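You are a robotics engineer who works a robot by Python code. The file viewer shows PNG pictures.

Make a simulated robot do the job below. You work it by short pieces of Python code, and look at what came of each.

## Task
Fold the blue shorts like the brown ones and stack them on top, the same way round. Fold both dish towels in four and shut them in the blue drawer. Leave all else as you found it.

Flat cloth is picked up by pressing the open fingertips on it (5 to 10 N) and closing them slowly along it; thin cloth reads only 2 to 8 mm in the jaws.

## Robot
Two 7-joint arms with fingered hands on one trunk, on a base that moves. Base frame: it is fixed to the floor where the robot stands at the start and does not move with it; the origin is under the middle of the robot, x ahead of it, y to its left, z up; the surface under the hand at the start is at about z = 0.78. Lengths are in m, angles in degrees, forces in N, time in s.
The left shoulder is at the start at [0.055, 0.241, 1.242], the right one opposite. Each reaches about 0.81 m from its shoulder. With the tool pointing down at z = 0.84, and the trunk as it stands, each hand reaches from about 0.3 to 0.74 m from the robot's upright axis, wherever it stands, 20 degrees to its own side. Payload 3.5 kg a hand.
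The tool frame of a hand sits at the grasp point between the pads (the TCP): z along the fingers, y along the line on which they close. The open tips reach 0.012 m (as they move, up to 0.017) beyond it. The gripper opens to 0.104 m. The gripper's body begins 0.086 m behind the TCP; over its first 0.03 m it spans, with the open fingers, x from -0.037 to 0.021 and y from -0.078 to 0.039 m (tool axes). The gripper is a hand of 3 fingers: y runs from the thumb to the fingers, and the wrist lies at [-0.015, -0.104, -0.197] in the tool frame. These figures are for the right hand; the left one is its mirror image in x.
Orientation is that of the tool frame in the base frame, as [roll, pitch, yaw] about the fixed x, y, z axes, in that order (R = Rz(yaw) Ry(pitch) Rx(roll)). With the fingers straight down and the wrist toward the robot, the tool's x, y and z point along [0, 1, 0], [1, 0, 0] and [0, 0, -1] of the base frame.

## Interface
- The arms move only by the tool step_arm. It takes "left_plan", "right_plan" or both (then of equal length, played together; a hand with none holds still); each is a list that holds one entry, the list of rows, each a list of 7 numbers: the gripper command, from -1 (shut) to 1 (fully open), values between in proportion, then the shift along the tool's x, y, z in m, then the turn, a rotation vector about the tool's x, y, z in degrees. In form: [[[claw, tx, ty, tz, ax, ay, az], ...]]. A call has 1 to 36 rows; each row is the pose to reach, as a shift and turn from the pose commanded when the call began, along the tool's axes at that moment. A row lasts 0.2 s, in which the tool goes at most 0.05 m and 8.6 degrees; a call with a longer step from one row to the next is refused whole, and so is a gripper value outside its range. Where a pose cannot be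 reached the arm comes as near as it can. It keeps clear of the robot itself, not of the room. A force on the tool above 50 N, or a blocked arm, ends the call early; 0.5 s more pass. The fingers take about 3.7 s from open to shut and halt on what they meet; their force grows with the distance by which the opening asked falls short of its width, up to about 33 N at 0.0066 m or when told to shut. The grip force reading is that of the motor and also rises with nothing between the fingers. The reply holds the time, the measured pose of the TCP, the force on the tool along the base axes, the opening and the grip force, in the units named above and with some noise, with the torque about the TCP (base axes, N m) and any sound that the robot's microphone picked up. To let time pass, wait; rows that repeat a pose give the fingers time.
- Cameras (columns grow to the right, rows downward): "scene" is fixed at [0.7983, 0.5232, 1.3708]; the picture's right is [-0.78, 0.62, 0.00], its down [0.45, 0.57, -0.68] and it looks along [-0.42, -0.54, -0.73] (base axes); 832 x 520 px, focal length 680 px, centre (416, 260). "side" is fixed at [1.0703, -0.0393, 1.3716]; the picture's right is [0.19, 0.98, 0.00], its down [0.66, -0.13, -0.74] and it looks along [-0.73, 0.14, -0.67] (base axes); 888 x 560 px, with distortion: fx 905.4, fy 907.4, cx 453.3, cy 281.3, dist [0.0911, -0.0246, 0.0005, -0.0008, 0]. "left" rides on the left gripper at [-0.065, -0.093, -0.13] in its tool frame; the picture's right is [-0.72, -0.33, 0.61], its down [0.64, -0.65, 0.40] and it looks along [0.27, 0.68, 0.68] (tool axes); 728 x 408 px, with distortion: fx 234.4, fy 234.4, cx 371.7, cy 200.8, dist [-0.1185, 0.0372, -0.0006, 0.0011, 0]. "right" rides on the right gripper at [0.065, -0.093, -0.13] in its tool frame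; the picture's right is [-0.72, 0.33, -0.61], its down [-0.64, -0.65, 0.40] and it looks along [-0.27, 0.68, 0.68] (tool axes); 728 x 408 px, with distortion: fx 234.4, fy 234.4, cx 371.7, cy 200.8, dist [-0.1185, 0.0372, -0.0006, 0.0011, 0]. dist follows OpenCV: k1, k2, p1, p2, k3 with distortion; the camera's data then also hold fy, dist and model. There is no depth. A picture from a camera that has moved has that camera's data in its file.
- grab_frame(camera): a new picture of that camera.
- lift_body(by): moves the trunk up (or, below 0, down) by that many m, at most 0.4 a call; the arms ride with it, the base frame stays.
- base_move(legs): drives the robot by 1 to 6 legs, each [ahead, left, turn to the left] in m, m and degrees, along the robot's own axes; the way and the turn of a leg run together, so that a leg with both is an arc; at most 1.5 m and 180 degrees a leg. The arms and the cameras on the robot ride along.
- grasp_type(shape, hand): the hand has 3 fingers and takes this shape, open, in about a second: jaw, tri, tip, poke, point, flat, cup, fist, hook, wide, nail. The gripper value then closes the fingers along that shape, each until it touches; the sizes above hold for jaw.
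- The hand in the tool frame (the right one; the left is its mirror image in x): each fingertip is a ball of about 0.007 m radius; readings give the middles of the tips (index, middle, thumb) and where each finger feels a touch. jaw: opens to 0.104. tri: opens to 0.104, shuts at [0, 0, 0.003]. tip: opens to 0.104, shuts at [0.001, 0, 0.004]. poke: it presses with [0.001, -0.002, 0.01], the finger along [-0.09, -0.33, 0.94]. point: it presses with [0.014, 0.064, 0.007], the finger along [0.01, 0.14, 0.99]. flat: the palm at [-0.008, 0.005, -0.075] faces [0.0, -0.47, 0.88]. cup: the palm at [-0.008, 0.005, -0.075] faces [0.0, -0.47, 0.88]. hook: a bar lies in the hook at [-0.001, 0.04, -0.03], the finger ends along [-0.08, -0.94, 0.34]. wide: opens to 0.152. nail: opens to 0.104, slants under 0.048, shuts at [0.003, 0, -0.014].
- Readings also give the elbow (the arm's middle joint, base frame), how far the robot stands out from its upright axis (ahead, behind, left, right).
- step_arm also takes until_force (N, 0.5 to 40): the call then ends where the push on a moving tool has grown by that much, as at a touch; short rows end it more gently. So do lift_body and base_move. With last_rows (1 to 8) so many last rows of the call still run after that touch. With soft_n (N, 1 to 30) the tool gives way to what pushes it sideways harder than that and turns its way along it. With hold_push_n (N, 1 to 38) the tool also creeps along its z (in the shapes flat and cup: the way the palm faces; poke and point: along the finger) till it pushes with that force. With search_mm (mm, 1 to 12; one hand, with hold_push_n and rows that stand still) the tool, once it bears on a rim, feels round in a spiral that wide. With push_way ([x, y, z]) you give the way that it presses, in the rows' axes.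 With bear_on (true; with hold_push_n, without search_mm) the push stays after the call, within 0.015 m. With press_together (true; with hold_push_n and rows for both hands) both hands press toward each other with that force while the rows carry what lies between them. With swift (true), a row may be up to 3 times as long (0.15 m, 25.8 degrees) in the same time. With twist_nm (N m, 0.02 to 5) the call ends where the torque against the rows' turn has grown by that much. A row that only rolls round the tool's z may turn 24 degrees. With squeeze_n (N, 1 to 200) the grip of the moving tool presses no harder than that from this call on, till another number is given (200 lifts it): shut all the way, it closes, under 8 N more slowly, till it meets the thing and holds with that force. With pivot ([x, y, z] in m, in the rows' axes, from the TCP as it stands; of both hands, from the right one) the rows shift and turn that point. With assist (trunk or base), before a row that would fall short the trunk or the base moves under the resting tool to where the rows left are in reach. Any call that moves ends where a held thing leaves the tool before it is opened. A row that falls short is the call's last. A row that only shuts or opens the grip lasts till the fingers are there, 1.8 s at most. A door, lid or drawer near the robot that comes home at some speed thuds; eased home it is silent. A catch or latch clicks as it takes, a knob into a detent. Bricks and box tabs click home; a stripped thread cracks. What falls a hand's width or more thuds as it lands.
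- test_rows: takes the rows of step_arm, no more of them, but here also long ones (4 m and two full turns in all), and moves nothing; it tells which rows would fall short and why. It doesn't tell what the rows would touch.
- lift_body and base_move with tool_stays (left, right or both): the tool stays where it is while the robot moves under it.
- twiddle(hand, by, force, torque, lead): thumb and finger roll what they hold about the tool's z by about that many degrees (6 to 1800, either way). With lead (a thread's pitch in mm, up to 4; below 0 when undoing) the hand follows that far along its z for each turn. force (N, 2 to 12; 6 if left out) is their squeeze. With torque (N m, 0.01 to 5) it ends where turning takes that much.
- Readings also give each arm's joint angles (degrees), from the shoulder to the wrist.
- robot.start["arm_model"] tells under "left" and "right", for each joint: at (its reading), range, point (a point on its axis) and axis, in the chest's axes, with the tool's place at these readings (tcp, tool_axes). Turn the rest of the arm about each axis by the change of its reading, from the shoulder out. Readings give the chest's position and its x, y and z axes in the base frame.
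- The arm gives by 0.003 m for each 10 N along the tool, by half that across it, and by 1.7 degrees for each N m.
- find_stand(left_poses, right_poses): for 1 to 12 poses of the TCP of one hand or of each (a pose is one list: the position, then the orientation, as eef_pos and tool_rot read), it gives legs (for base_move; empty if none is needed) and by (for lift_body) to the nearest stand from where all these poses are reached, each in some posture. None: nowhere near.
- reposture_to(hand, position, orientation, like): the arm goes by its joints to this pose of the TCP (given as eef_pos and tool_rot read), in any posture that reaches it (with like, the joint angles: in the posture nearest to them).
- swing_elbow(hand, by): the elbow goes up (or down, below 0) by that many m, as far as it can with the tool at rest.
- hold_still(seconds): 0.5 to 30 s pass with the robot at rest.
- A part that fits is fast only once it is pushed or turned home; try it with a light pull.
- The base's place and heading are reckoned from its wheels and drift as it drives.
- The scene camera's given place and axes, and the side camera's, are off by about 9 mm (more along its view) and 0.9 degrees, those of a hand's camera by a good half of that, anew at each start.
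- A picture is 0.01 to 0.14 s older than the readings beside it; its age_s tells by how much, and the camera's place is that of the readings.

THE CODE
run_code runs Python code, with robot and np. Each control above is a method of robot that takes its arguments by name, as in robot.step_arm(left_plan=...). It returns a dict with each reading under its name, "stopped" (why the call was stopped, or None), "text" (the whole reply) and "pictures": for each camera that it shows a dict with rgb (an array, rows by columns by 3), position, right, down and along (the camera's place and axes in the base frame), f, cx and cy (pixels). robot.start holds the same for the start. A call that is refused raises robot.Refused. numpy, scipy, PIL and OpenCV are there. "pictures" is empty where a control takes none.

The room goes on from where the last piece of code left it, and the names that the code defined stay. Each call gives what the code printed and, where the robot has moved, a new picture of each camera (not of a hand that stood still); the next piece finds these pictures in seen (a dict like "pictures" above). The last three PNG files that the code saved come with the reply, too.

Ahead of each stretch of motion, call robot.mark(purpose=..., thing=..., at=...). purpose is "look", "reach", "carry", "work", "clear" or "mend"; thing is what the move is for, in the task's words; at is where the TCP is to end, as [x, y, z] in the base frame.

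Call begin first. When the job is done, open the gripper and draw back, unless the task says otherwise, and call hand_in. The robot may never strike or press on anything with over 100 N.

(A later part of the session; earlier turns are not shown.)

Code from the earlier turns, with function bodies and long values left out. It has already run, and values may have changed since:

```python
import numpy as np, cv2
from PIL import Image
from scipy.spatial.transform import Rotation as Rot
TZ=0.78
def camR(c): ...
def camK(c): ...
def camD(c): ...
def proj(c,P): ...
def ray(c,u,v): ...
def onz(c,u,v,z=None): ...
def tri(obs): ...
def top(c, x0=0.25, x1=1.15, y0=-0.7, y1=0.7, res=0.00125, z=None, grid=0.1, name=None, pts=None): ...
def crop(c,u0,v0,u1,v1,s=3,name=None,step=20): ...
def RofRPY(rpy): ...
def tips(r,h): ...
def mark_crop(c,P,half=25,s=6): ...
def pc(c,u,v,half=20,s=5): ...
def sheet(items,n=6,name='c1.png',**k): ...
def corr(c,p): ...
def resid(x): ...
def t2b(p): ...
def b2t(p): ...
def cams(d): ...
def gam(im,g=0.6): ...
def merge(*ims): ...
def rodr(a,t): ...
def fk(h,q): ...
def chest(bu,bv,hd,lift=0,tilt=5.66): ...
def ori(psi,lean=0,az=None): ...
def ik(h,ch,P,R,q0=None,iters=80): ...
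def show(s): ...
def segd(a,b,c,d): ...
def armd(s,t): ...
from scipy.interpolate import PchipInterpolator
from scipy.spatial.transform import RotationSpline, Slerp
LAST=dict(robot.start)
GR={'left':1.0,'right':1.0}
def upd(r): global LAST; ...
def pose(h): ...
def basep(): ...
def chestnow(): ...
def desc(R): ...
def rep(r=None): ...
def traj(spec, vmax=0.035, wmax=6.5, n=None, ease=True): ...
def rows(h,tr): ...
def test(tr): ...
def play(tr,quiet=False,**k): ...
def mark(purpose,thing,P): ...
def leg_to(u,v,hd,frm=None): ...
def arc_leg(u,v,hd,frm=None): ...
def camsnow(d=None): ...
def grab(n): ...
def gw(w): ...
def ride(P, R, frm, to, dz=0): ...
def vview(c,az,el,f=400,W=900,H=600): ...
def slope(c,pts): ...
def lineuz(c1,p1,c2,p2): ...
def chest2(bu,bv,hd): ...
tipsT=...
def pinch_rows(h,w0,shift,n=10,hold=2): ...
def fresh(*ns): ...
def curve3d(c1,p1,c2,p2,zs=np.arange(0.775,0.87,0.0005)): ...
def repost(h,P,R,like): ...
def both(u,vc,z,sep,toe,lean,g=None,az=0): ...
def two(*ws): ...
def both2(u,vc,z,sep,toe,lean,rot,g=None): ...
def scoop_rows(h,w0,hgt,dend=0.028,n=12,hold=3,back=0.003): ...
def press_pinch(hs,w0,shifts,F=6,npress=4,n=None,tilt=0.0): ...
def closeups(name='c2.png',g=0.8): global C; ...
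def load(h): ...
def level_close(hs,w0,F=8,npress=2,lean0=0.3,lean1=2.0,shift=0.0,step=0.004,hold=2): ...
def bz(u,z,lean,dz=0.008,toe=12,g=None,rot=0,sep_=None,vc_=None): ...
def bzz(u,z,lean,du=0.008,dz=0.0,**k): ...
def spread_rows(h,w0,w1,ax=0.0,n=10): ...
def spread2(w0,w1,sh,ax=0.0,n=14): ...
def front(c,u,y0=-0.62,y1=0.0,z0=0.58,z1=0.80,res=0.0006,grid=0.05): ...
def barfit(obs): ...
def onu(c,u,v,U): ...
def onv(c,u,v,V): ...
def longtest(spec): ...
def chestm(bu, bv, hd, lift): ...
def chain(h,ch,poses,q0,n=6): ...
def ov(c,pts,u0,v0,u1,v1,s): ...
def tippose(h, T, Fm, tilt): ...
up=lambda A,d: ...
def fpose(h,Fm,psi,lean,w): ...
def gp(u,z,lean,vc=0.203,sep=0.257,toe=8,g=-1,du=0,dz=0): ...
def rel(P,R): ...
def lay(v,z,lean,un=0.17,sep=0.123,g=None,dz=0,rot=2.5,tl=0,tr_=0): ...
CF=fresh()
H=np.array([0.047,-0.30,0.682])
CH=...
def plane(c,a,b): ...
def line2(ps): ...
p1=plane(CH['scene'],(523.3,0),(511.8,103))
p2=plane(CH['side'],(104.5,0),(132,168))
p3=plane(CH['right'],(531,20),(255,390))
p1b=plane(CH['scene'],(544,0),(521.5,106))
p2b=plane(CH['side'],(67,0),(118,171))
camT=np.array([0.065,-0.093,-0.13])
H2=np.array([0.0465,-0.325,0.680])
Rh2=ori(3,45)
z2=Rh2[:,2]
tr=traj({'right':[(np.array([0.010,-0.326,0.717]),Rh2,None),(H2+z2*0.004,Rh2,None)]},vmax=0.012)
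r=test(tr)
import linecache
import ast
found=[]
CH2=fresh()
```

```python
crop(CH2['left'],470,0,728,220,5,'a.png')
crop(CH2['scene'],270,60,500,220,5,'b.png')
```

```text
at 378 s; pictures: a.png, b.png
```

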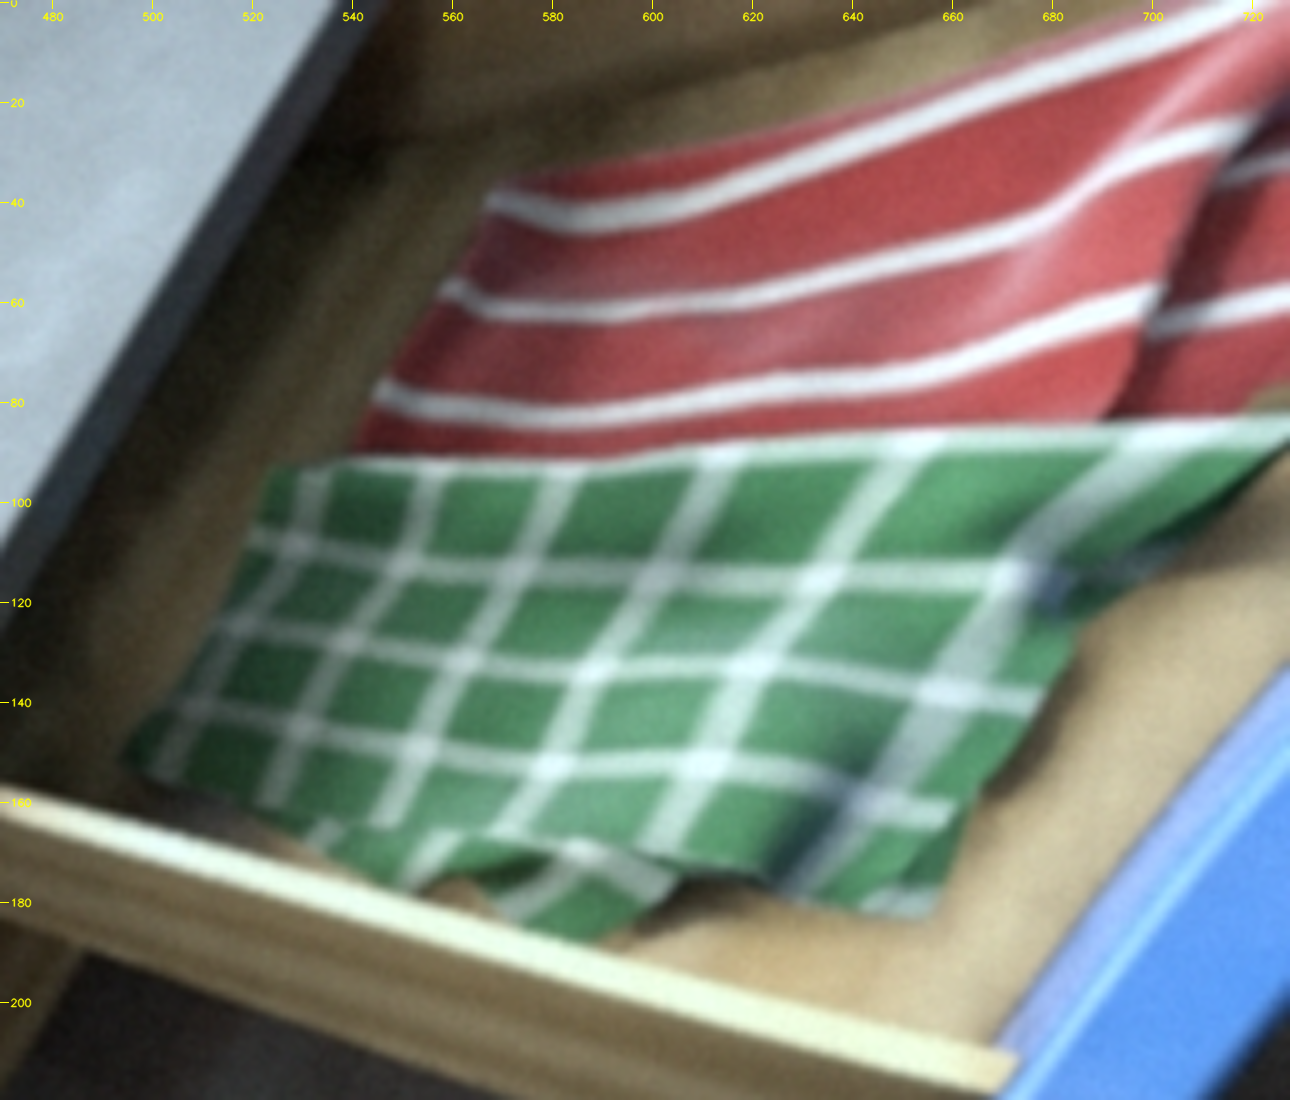

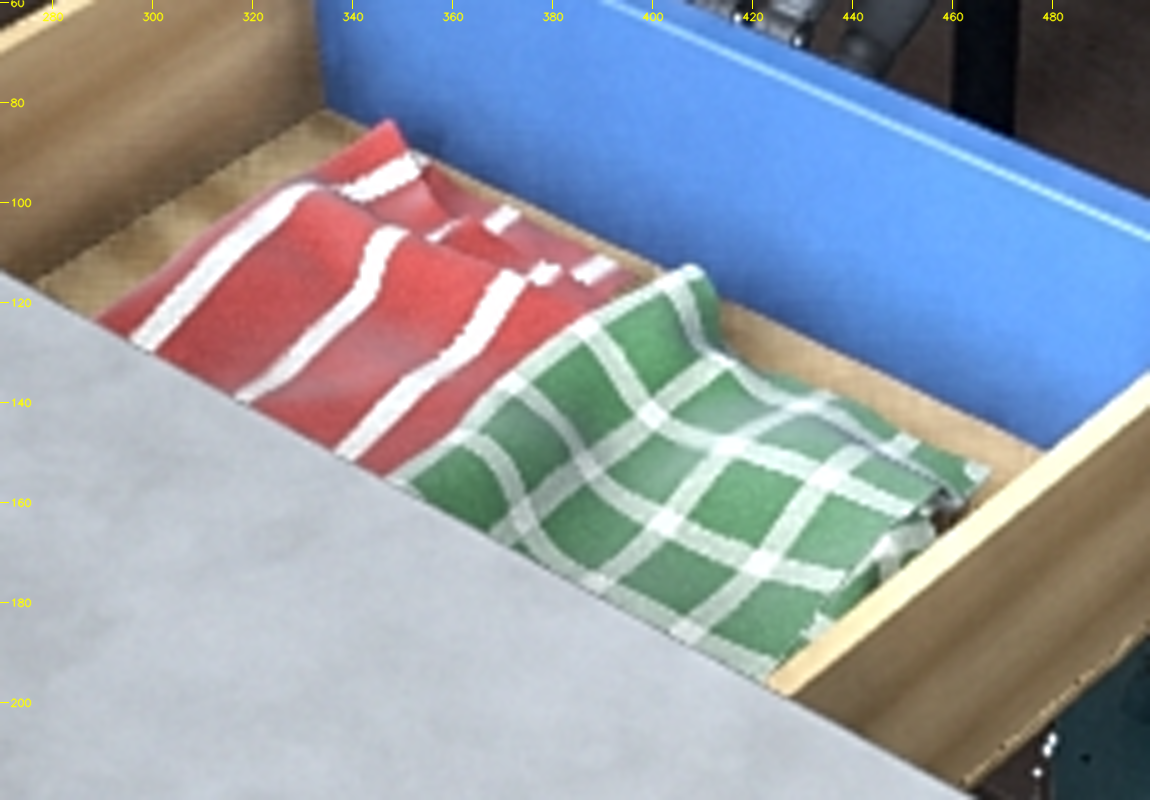

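```python
p,R=pose('right')
dirn=np.array([np.cos(np.radians(-2.2)),np.sin(np.radians(-2.2)),0])
trt=traj({'right':[(p+dirn*0.31,ori(-1,45),None)]},vmax=0.02)
r=test(trt)
if 'every row is in reach' in r['text']:
    mark('work','blue drawer',p+dirn*0.298)
    r=upd(robot.step_arm(right_plan=[[[-1,0,0,0,0,0,0]]],squeeze_n=25)); GR['right']=-1
    rep(r)
    print(LAST['text'])
```

```text
19 rows: right hand would fall short: row 18, 19 (row 18: the arm is stretched; short by 0.005 m and 0.0 degrees; the last pose is in reach with the trunk moved by -0.05 m; with assist the robot looks for a place from which the rows are in reach)
right fingertips at the last pose, as now bent (base frame): [[0.438, -0.256, 0.691], [0.441, -0.273, 0.691], [0.406, -0.268, 0.657]]
at 378 s; pictures: scene, side
```

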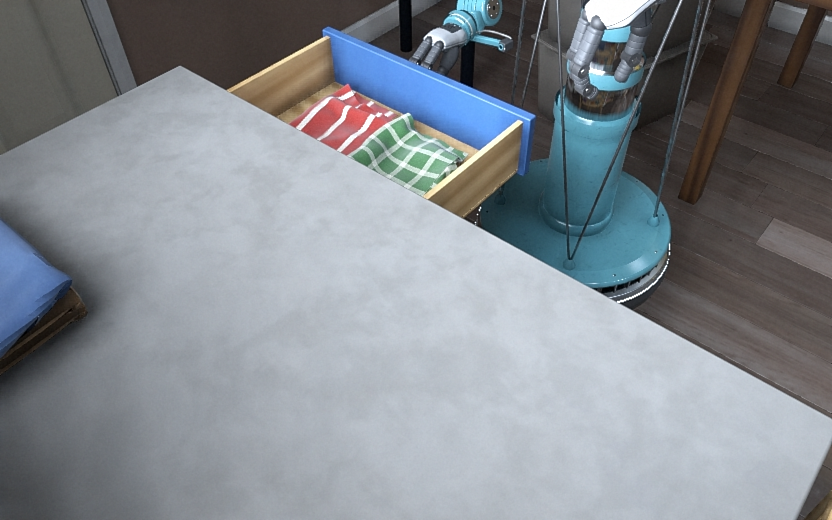

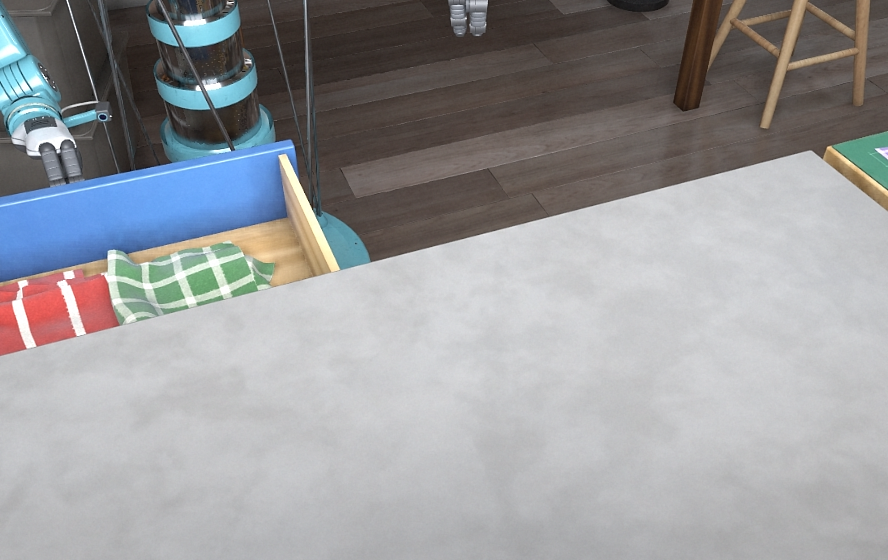

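```python
for l in (43,41,39):
    trt=traj({'right':[(p+dirn*0.31,ori(-1,l),None)]},vmax=0.02)
    print(l); r=test(trt)
print(TZ)
# table front edge and drawer geometry from the left camera (told frame)
c=CH2['left']
for px in [(537,0),(471,112),(302,385)]: print(onz(c,*px).round(3))
crop(c,250,0,728,408,2,'a.png')
```

```text
43
19 rows: every row is in reach
right fingertips at the last pose, as now bent (base frame): [[0.439, -0.256, 0.691], [0.441, -0.273, 0.69], [0.405, -0.268, 0.658]]
41
19 rows: every row is in reach
right fingertips at the last pose, as now bent (base frame): [[0.439, -0.256, 0.69], [0.442, -0.272, 0.689], [0.405, -0.268, 0.658]]
39
19 rows: every row is in reach
right fingertips at the last pose, as now bent (base frame): [[0.44, -0.256, 0.689], [0.442, -0.272, 0.689], [0.404, -0.268, 0.659]]
0.78
[ 0.365 -0.426  0.78 ]
[ 0.369 -0.165  0.78 ]
[0.38  0.385 0.78 ]
at 378 s; pictures: scene, side, a.png
```

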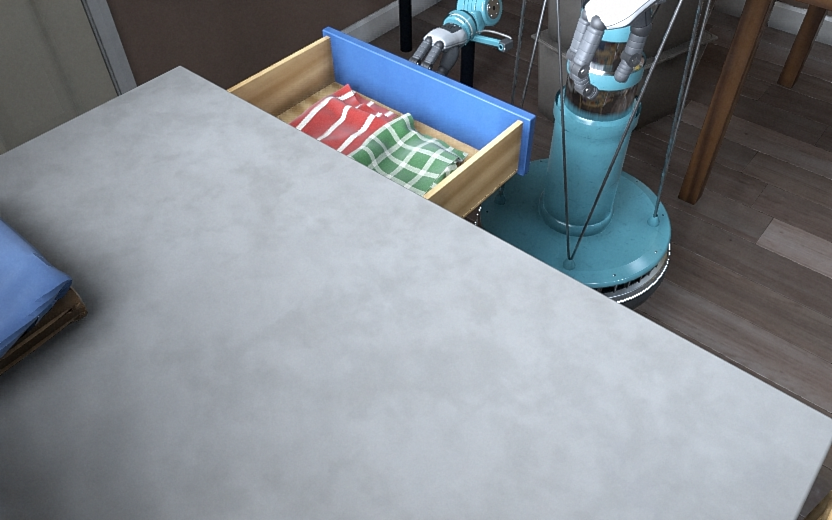

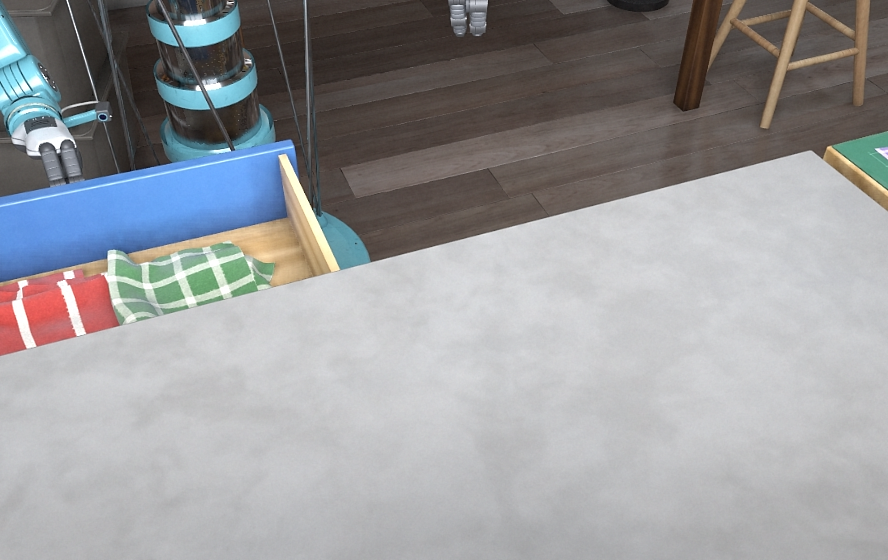

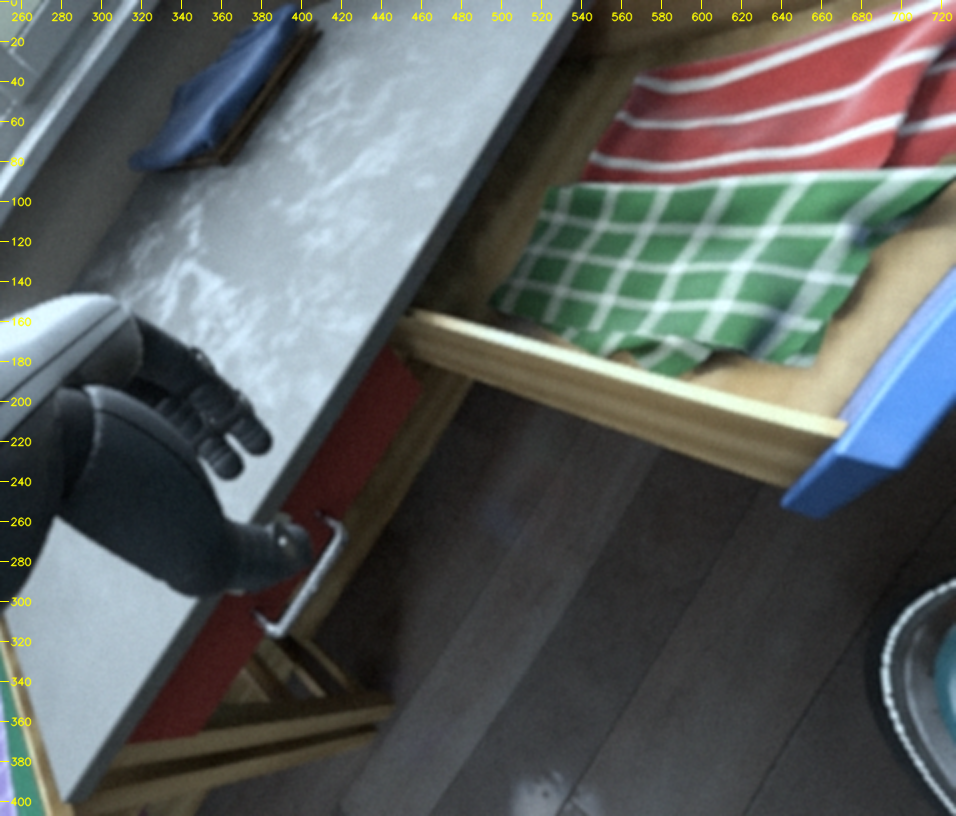

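```python
p,R=pose('right'); P_open=p.copy()
dirn=np.array([np.cos(np.radians(-1.8)),np.sin(np.radians(-1.8)),0])
mark('work','blue drawer',p+dirn*0.295)
r=upd(robot.step_arm(right_plan=[[[-1,0,0,0,0,0,0]]],squeeze_n=25)); GR['right']=-1
rep(r)
if 0.004<LAST['right_width']<0.018:
    tr=traj({'right':[(p+dirn*0.265,ori(-1,41),None)]},vmax=0.018)
    play(tr,soft_n=8)
    print(pose('right')[0]-P_open)
```

```text
stopped: None | clock 379.5
  left_mean force : [-0.73, -0.12, 0.41]
  right_mean force : [0.35, -0.27, -0.71]
  right_touch : [[0.0038, 0.0057, -0.0041], [-0.0108, 0.0031, -0.0018], [0.0, -0.0059, -0.0052]]
  right joints allow a turn about the tool's z of : [40.0, -300.0]
  left [0.2504, 0.0892, 0.9495] (np.float64(-24.9), np.float64(0.1), 155) w 0.0336 g 0.2 F [-0.6, -0.2, 0.4] el [-0.03, 0.34, 1.08] q [50, 47, -46, 114, 49, -74, 26]
  right [0.0487, -0.3249, 0.6742] (np.float64(2.6), np.float64(44.7), 3) w 0.0 g 24.9 F [1.1, 0.9, -2.1] el [-0.33, -0.4, 0.96] q [-26, 12, -15, 79, 26, 39, -17]
  base [-0.256, -0.109, -0.4] chest [-0.214, -0.108, 1.226] tilt 6.5 [-0.32, 0.434]
at 380 s; pictures: scene, right, side
```

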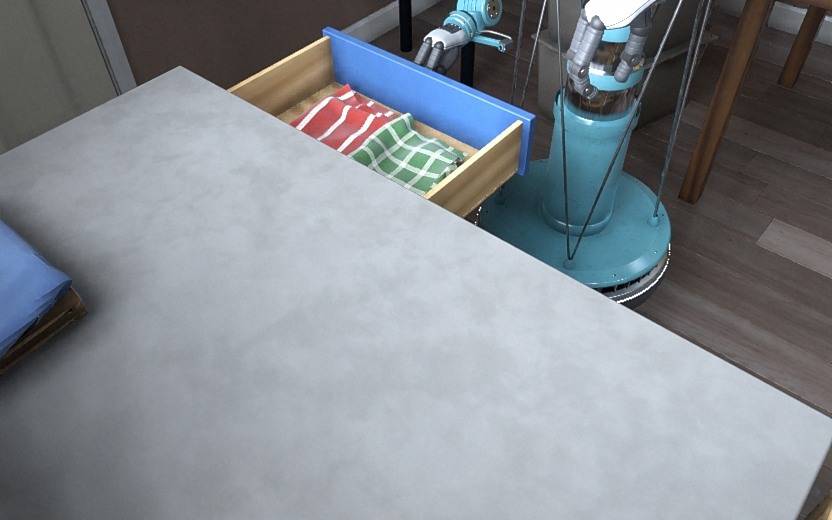

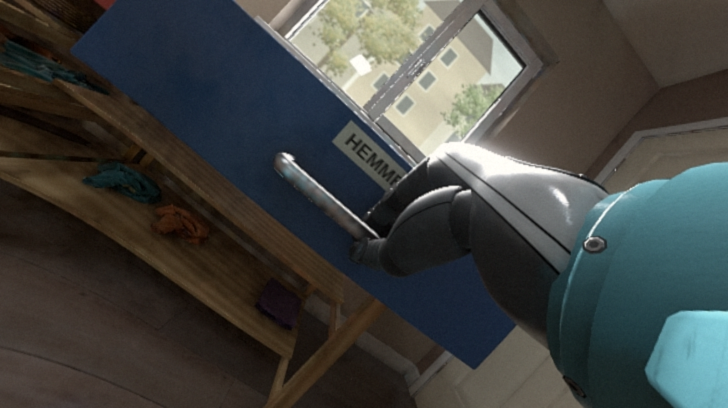

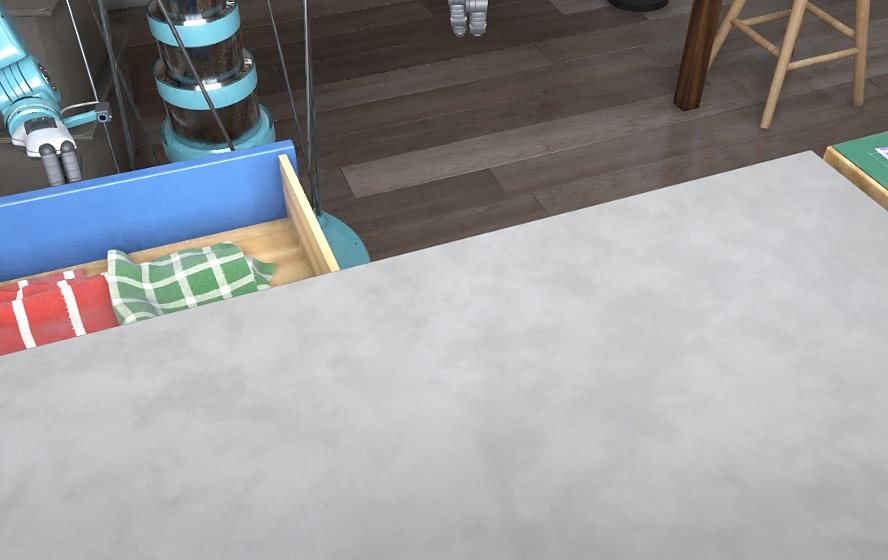

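```python
p,R=pose('right'); P_open=p.copy()
tr=traj({'right':[(p+dirn*0.262,ori(-1,41),None)]},vmax=0.018)
play(tr,soft_n=8)
print(pose('right')[0]-P_open)
```

```text
stopped: None | clock 383.5
  right_touch : [[0.0064, 0.0033, -0.0146], None, [-0.0008, -0.0053, -0.0059]]
  right joints allow a turn about the tool's z of : [20.0, -310.0]
  left [0.25, 0.0886, 0.9502] (np.float64(-24.9), np.float64(0.1), 110) w 0.0336 g 0.1 F [-0.6, -0.1, 0.4] el [-0.03, 0.34, 1.08] q [50, 47, -46, 114, 49, -74, 26]
  right [0.305, -0.3337, 0.6696] (np.float64(-0.9), np.float64(40.6), -1) w 0.0 g 25.1 F [-11.8, -3.9, -6.4] el [-0.12, -0.37, 0.93] q [16, 5, -12, 47, 28, 23, -17]
  base [-0.256, -0.11, -0.4] chest [-0.214, -0.109, 1.226] tilt 6.4 [-0.32, 0.434]
[ 0.25637415 -0.00889128 -0.0046    ]
at 384 s; pictures: scene, right, side
```

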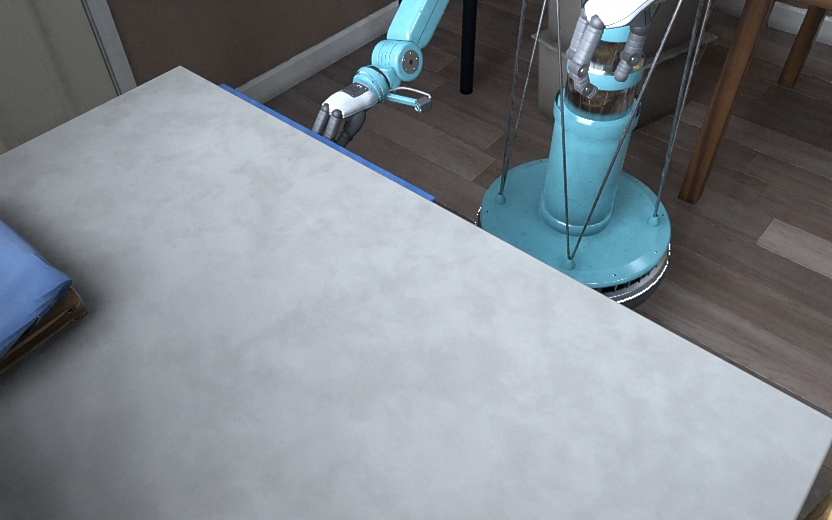

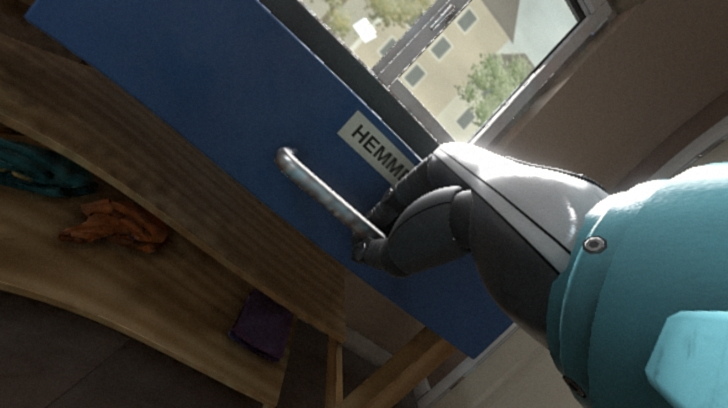

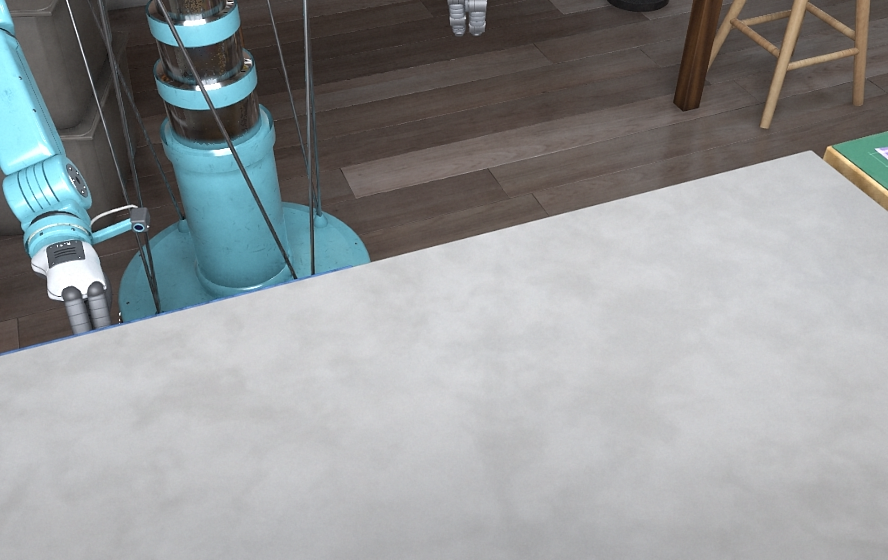

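```python
p,R=pose('right')
tr=traj({'right':[(p+dirn*0.052,R,None)]},vmax=0.005,ease=False)
r=test(tr)
r=play(tr,until_force=10)
print(pose('right')[0]-P_open)
print([l for l in r['text'].split('\n') if 'sound' in l or 'heard' in l])
CS=fresh()
crop(CS['left'],300,60,600,360,3,'a.png')
```

```text
11 rows: every row is in reach
right fingertips at the last pose, as now bent (base frame): [[0.425, -0.258, 0.676], [0.425, -0.273, 0.677], [0.421, -0.265, 0.671]]
stopped: None | clock 386.1
  right_touch : [[0.0057, 0.0034, -0.0139], None, [-0.0012, -0.0051, -0.006]]
  right joints allow a turn about the tool's z of : [10.0, -40.0]
  heard : thud
  left [0.2501, 0.0888, 0.9501] (np.float64(-24.9), np.float64(0.1), 110) w 0.0336 g 0.2 F [-0.5, -0.1, -0.1] el [-0.03, 0.34, 1.08] q [50, 47, -46, 114, 49, -74, 26]
  right [0.3555, -0.3358, 0.6695] (np.float64(-1.0), np.float64(40.5), -1) w 0.0 g 25.2 F [-13.5, -3.2, -6.3] el [-0.02, -0.35, 0.97] q [35, 2, -19, 16, 25, 34, -6]
  base [-0.256, -0.11, -0.4] chest [-0.214, -0.109, 1.226] tilt 6.4 [-0.32, 0.434]
[ 0.30688727 -0.01090235 -0.0047    ]
['heard: thud']
at 386 s; pictures: scene, right, side, a.png
```

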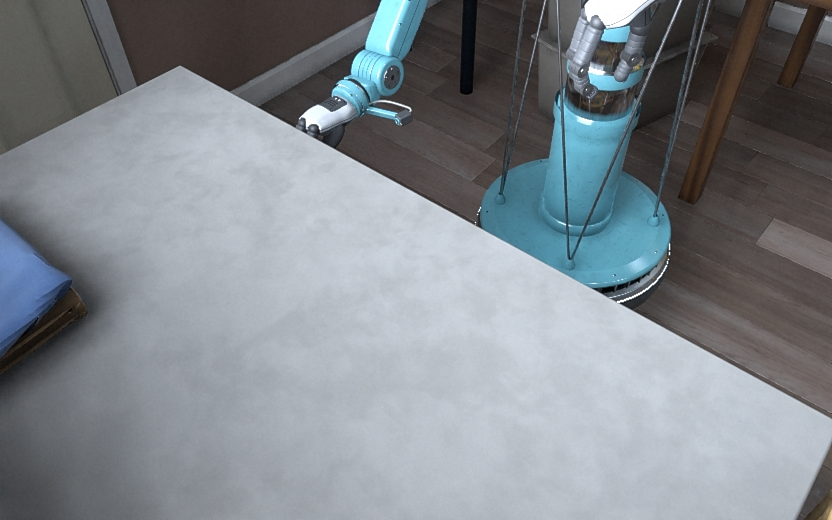

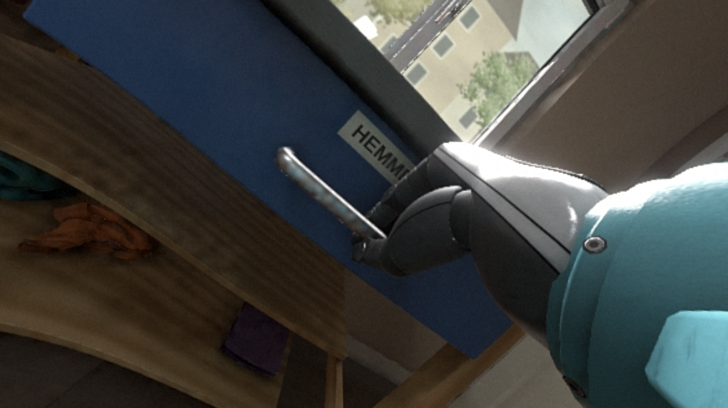

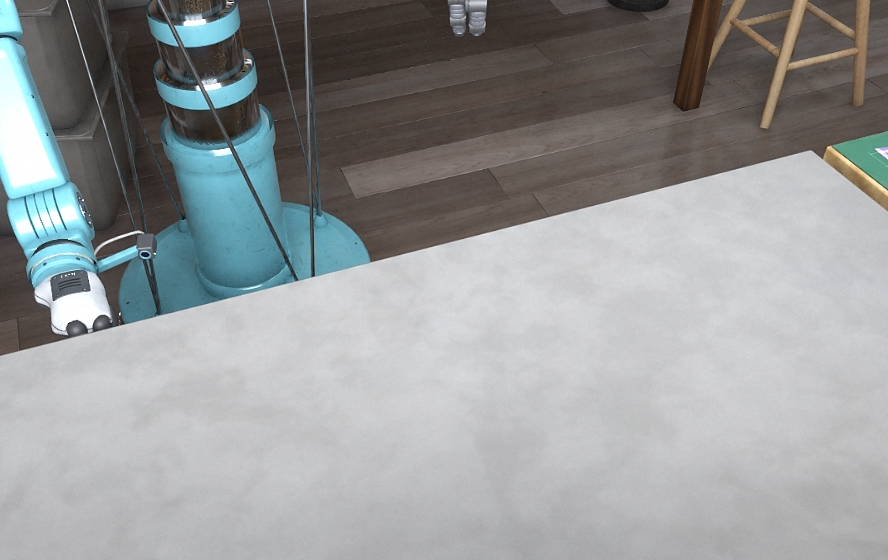

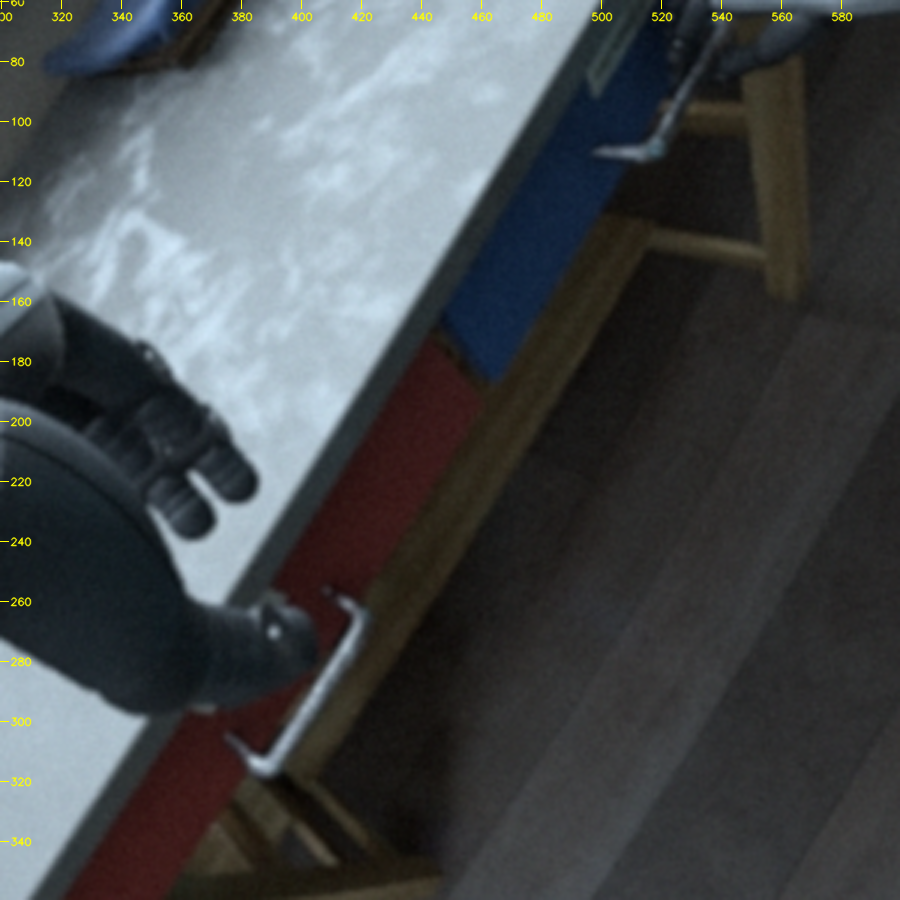

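```python
c=CS['left']
im=np.clip((c['rgb']/255.)**0.55*255,0,255).astype(np.uint8)
cc={**c,'rgb':im}
crop(cc,410,90,540,220,8,'a.png',step=10)
crop(cc,350,200,480,330,8,'b.png',step=10)
for n,px in [('blue bar L',(517,110)),('red bar R',(420,264)),('red bar L',(388,316))]: print(n,onz(c,*px,0.681).round(4))
```

```text
blue bar L [ 0.3474 -0.2554  0.681 ]
red bar R [0.3681 0.1058 0.681 ]
red bar L [0.3688 0.2235 0.681 ]
at 386 s; pictures: a.png, b.png
```

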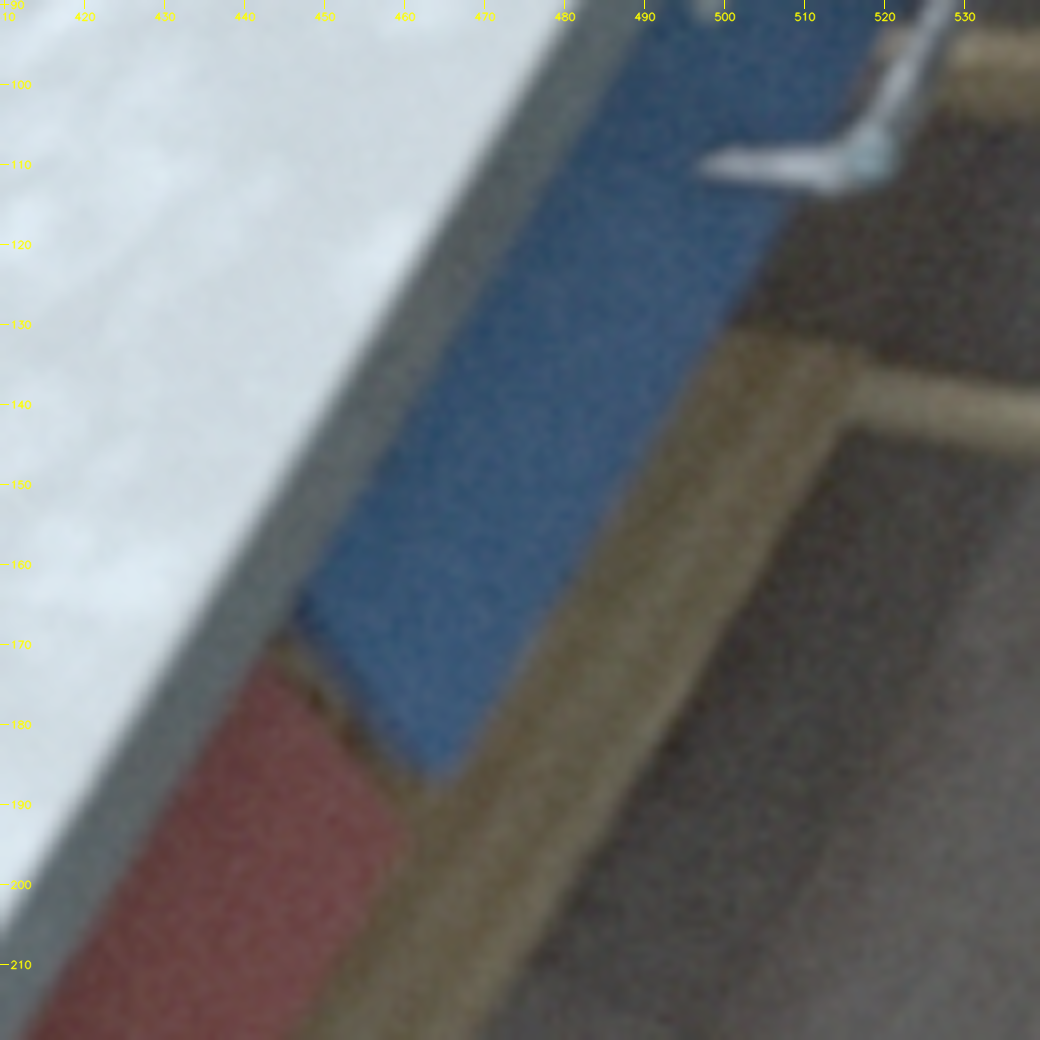

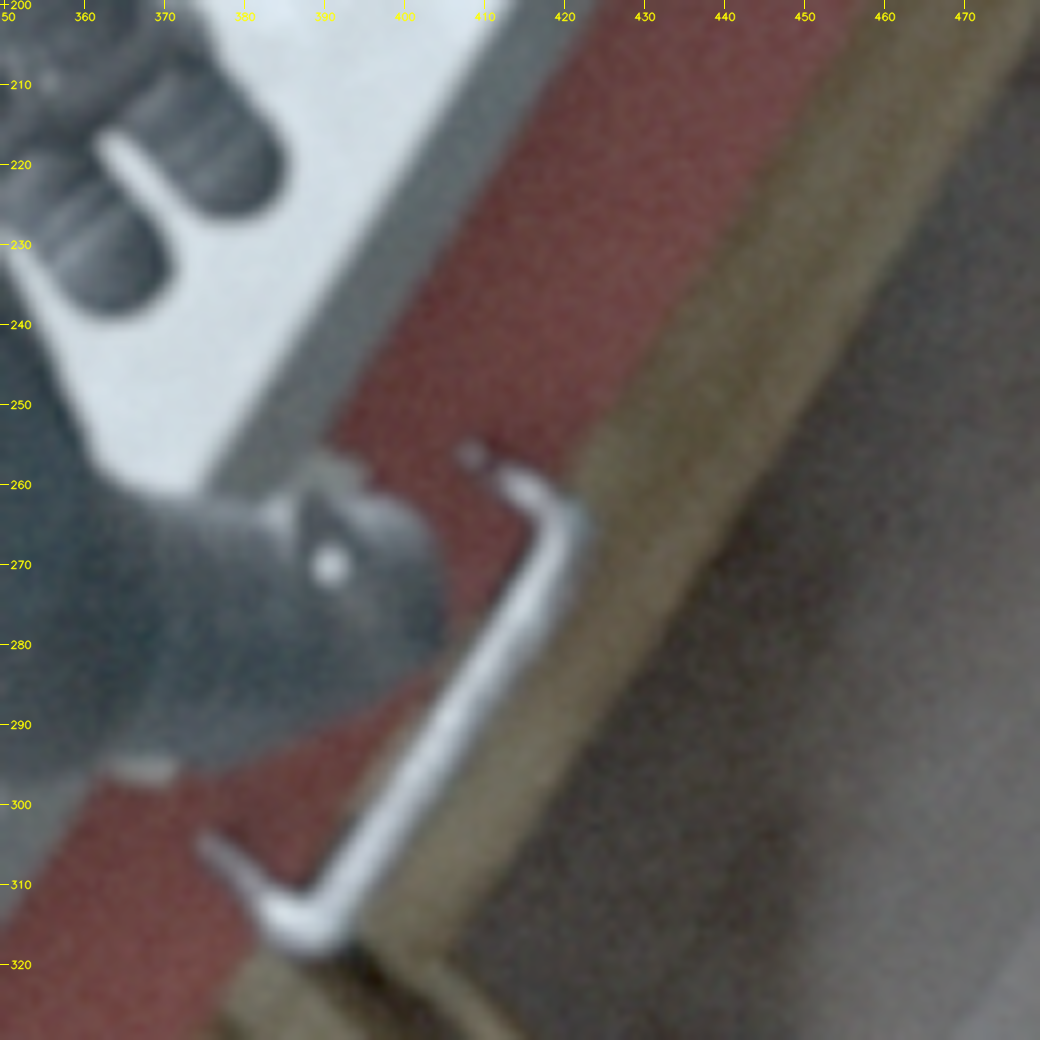

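```python
for n,px in [('blue foot',(497.5,110)),('red foot R',(408,256)),('red foot L',(375,304.5))]: print(n,onz(c,*px,0.681).round(4))
from scipy.ndimage import map_coordinates, gaussian_filter
acc=np.mean([grab('left')['rgb'].astype(float) for _ in range(6)],0)
cc={**c,'rgb':np.clip((acc/255.)**0.55*255,0,255).astype(np.uint8)}
zb=0.613
im=top(cc,x0=0.33,x1=0.47,y0=-0.3,y1=0.15,res=0.0004,z=zb,grid=0.02,name='a.png')
# edge of each front along v
def prof(v):
    us=np.arange(0.36,0.44,0.0005); uv=proj(c,np.stack([us,np.full_like(us,v),np.full_like(us,zb)],1))
    col=np.stack([map_coordinates(acc[...,k],[uv[:,1],uv[:,0]],order=1) for k in range(3)],1)
    chroma=col/col.sum(1,keepdims=True)
    d=np.linalg.norm(np.gradient(gaussian_filter(chroma,(3,0)),axis=0),axis=1)
    return us[np.argmax(d)]
for v in np.arange(-0.22,0.11,0.02): print(round(v,2),round(prof(v),4))
```

```text
blue foot [ 0.3869 -0.2524  0.681 ]
red foot R [0.4004 0.1061 0.681 ]
red foot L [0.4078 0.2261 0.681 ]
-0.22 0.3985
-0.2 0.3995
-0.18 0.4
-0.16 0.4005
-0.14 0.4035
-0.12 0.403
-0.1 0.403
-0.08 0.4125
-0.06 0.408
-0.04 0.4065
-0.02 0.407
-0.0 0.4055
0.02 0.4085
0.04 0.4085
0.06 0.4095
0.08 0.4115
0.1 0.414
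at 386 s; pictures: a.png
```

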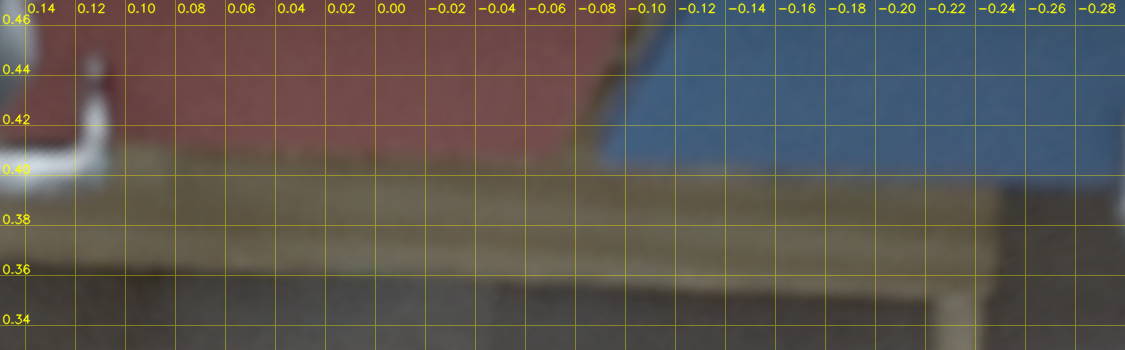

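```python
p,R=pose('right'); pl,Rl=pose('left')
g1=gw(0.028)
back=np.array([-0.008,0,0.0])
seq=[(p+back*min(1,(i+1)/3),R,g1) for i in range(6)]
pe=p+back
# retreat, eased, through waypoints
W=np.array([pe,pe+[-0.03,0,0.033],pe+[-0.075,0.0,0.085],[0.20,-0.33,0.90]])
Tt=np.r_[0,np.cumsum(np.linalg.norm(np.diff(W,axis=0),axis=1))]
N=16; s=np.arange(1,N+1)/N; s=s*s*(3-2*s)
PP=PchipInterpolator(Tt,W)(s*Tt[-1])
sl=Slerp([0,Tt[1],Tt[-1]],Rot.from_matrix(np.array([R,R,ori(5,15)])))
for P,si in zip(PP,s):
    d=si*Tt[-1]
    seq.append((P,sl(min(d,Tt[-1])).as_matrix(),g1 if d<0.06 else 1.0))
tr={'right':seq,'left':[(pl,Rl,GR['left'] if i<6 else 1.0) for i in range(len(seq))]}
for P,Rr,g in seq: print(P.round(3),round(g,2))
r=test(tr)
if 'every row is in reach' in r['text']:
    mark('clear','blue drawer',W[-1])
    play(tr)
    CE=fresh()
```

```text
[ 0.353 -0.336  0.67 ] -0.46
[ 0.35  -0.336  0.67 ] -0.46
[ 0.348 -0.336  0.67 ] -0.46
[ 0.348 -0.336  0.67 ] -0.46
[ 0.348 -0.336  0.67 ] -0.46
[ 0.348 -0.336  0.67 ] -0.46
[ 0.345 -0.336  0.672] -0.46
[ 0.339 -0.336  0.678] -0.46
[ 0.33  -0.336  0.688] -0.46
[ 0.319 -0.336  0.701] -0.46
[ 0.304 -0.336  0.717] 1.0
[ 0.288 -0.336  0.734] 1.0
[ 0.273 -0.336  0.754] 1.0
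[ 0.259 -0.336  0.775] 1.0
[ 0.246 -0.335  0.797] 1.0
[ 0.234 -0.334  0.818] 1.0
[ 0.224 -0.333  0.839] 1.0
[ 0.215 -0.332  0.858] 1.0
[ 0.208 -0.331  0.875] 1.0
[ 0.204 -0.331  0.888] 1.0
[ 0.201 -0.33   0.897] 1.0
[ 0.2  -0.33  0.9 ] 1.0
22 rows: every row is in reach
left fingertips at the last pose, as now bent (base frame): [[0.25, 0.117, 0.946], [0.254, 0.133, 0.946], [0.204, 0.134, 0.947]]
right fingertips at the last pose, as now bent (base frame): [[0.269, -0.284, 0.905], [0.272, -0.299, 0.906], [0.265, -0.293, 0.902]]
stopped: None | clock 390.8
  left joints allow a turn about the tool's z of : [190.0, -60.0]
  right joints allow a turn about the tool's z of : [30.0, -270.0]
  left [0.2499, 0.0891, 0.9499] (np.float64(-24.9), np.float64(0.1), 155) w 0.0987 g 0.0 F [-0.3, 0.3, 0.1] el [-0.03, 0.34, 1.08] q [50, 47, -46, 114, 49, -74, 26]
  right [0.206, -0.3287, 0.9063] (np.float64(5.2), np.float64(15.7), 6) w 0.0978 g 0.0 F [0.4, -0.3, -0.7] el [-0.18, -0.42, 0.93] q [3, 13, -5, 131, 8, -74, 9]
  base [-0.256, -0.11, -0.4] chest [-0.214, -0.108, 1.226] tilt 6.4 [-0.32, 0.434]
at 393 s; pictures: scene, right, left, side
```

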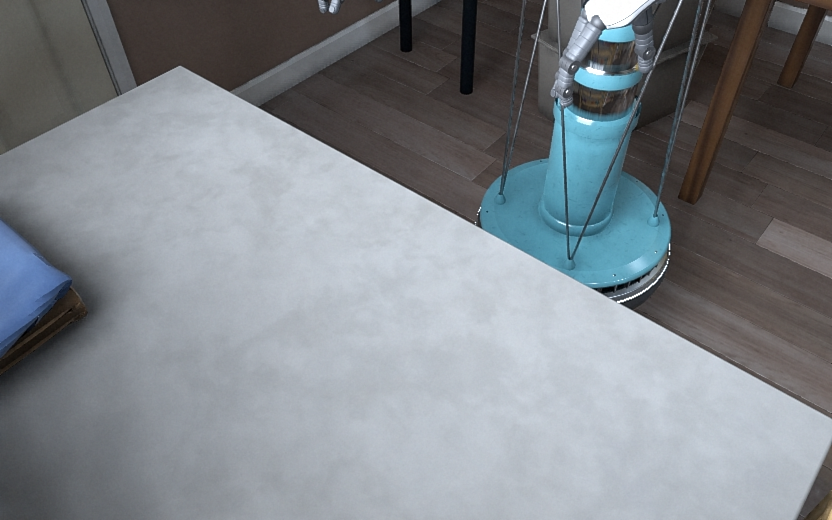

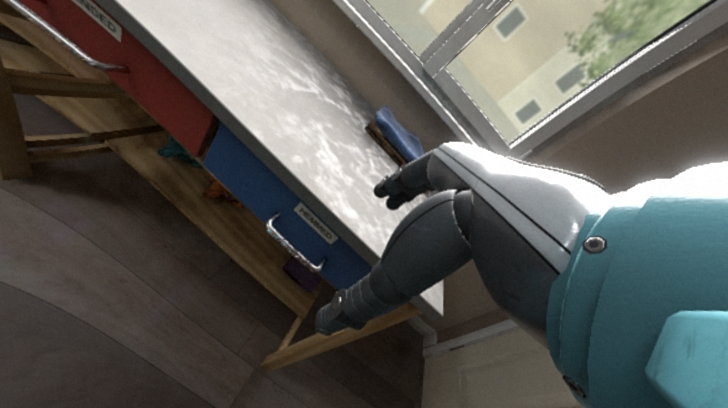

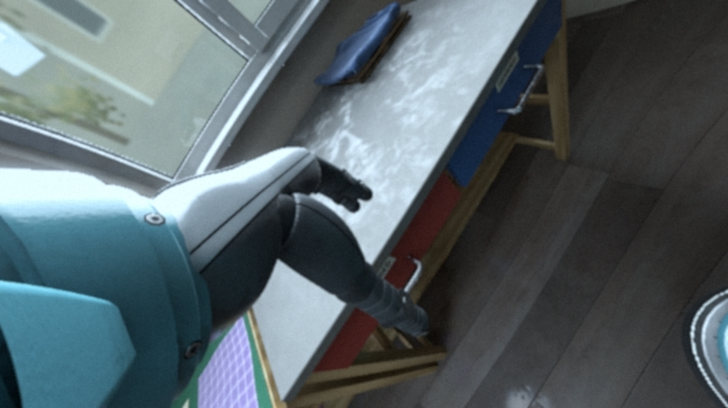

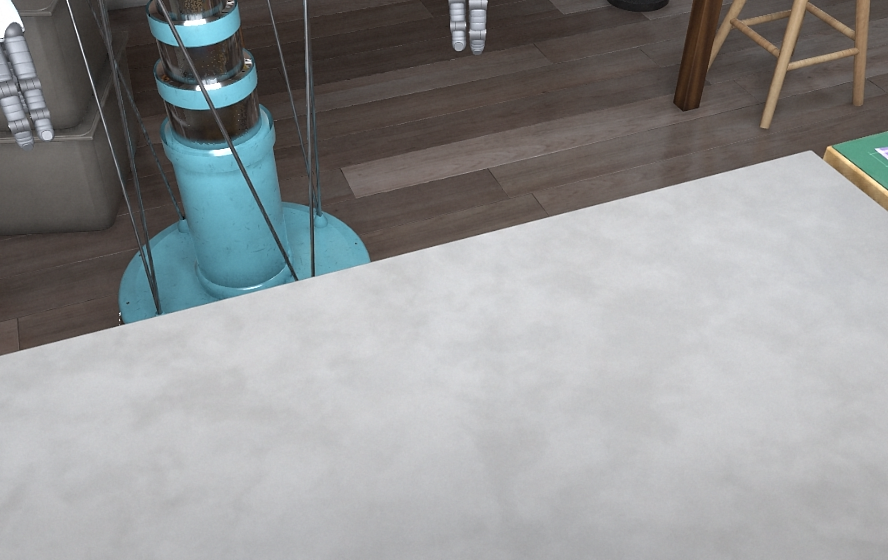

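```python
c=grab('left')
acc=np.mean([grab('left')['rgb'].astype(float) for _ in range(6)],0)
cc={**c,'rgb':np.clip((acc/255.)**0.55*255,0,255).astype(np.uint8)}
top(cc,x0=0.33,x1=0.47,y0=-0.3,y1=0.15,res=0.0004,z=zb,grid=0.02,name='a.png')
for v in np.arange(-0.22,0.11,0.02): print(round(v,2),round(prof(v),4))
crop(cc,290,0,440,110,7,'b.png')
crop(CE['right'],150,80,450,300,4,'c.png')
```

```text
-0.22 0.3985
-0.2 0.3995
-0.18 0.4
-0.16 0.4005
-0.14 0.403
-0.12 0.403
-0.1 0.403
-0.08 0.4165
-0.06 0.407
-0.04 0.4065
-0.02 0.408
-0.0 0.407
0.02 0.4075
0.04 0.4075
0.06 0.4085
0.08 0.411
0.1 0.414
at 398 s; pictures: a.png, b.png, c.png
```

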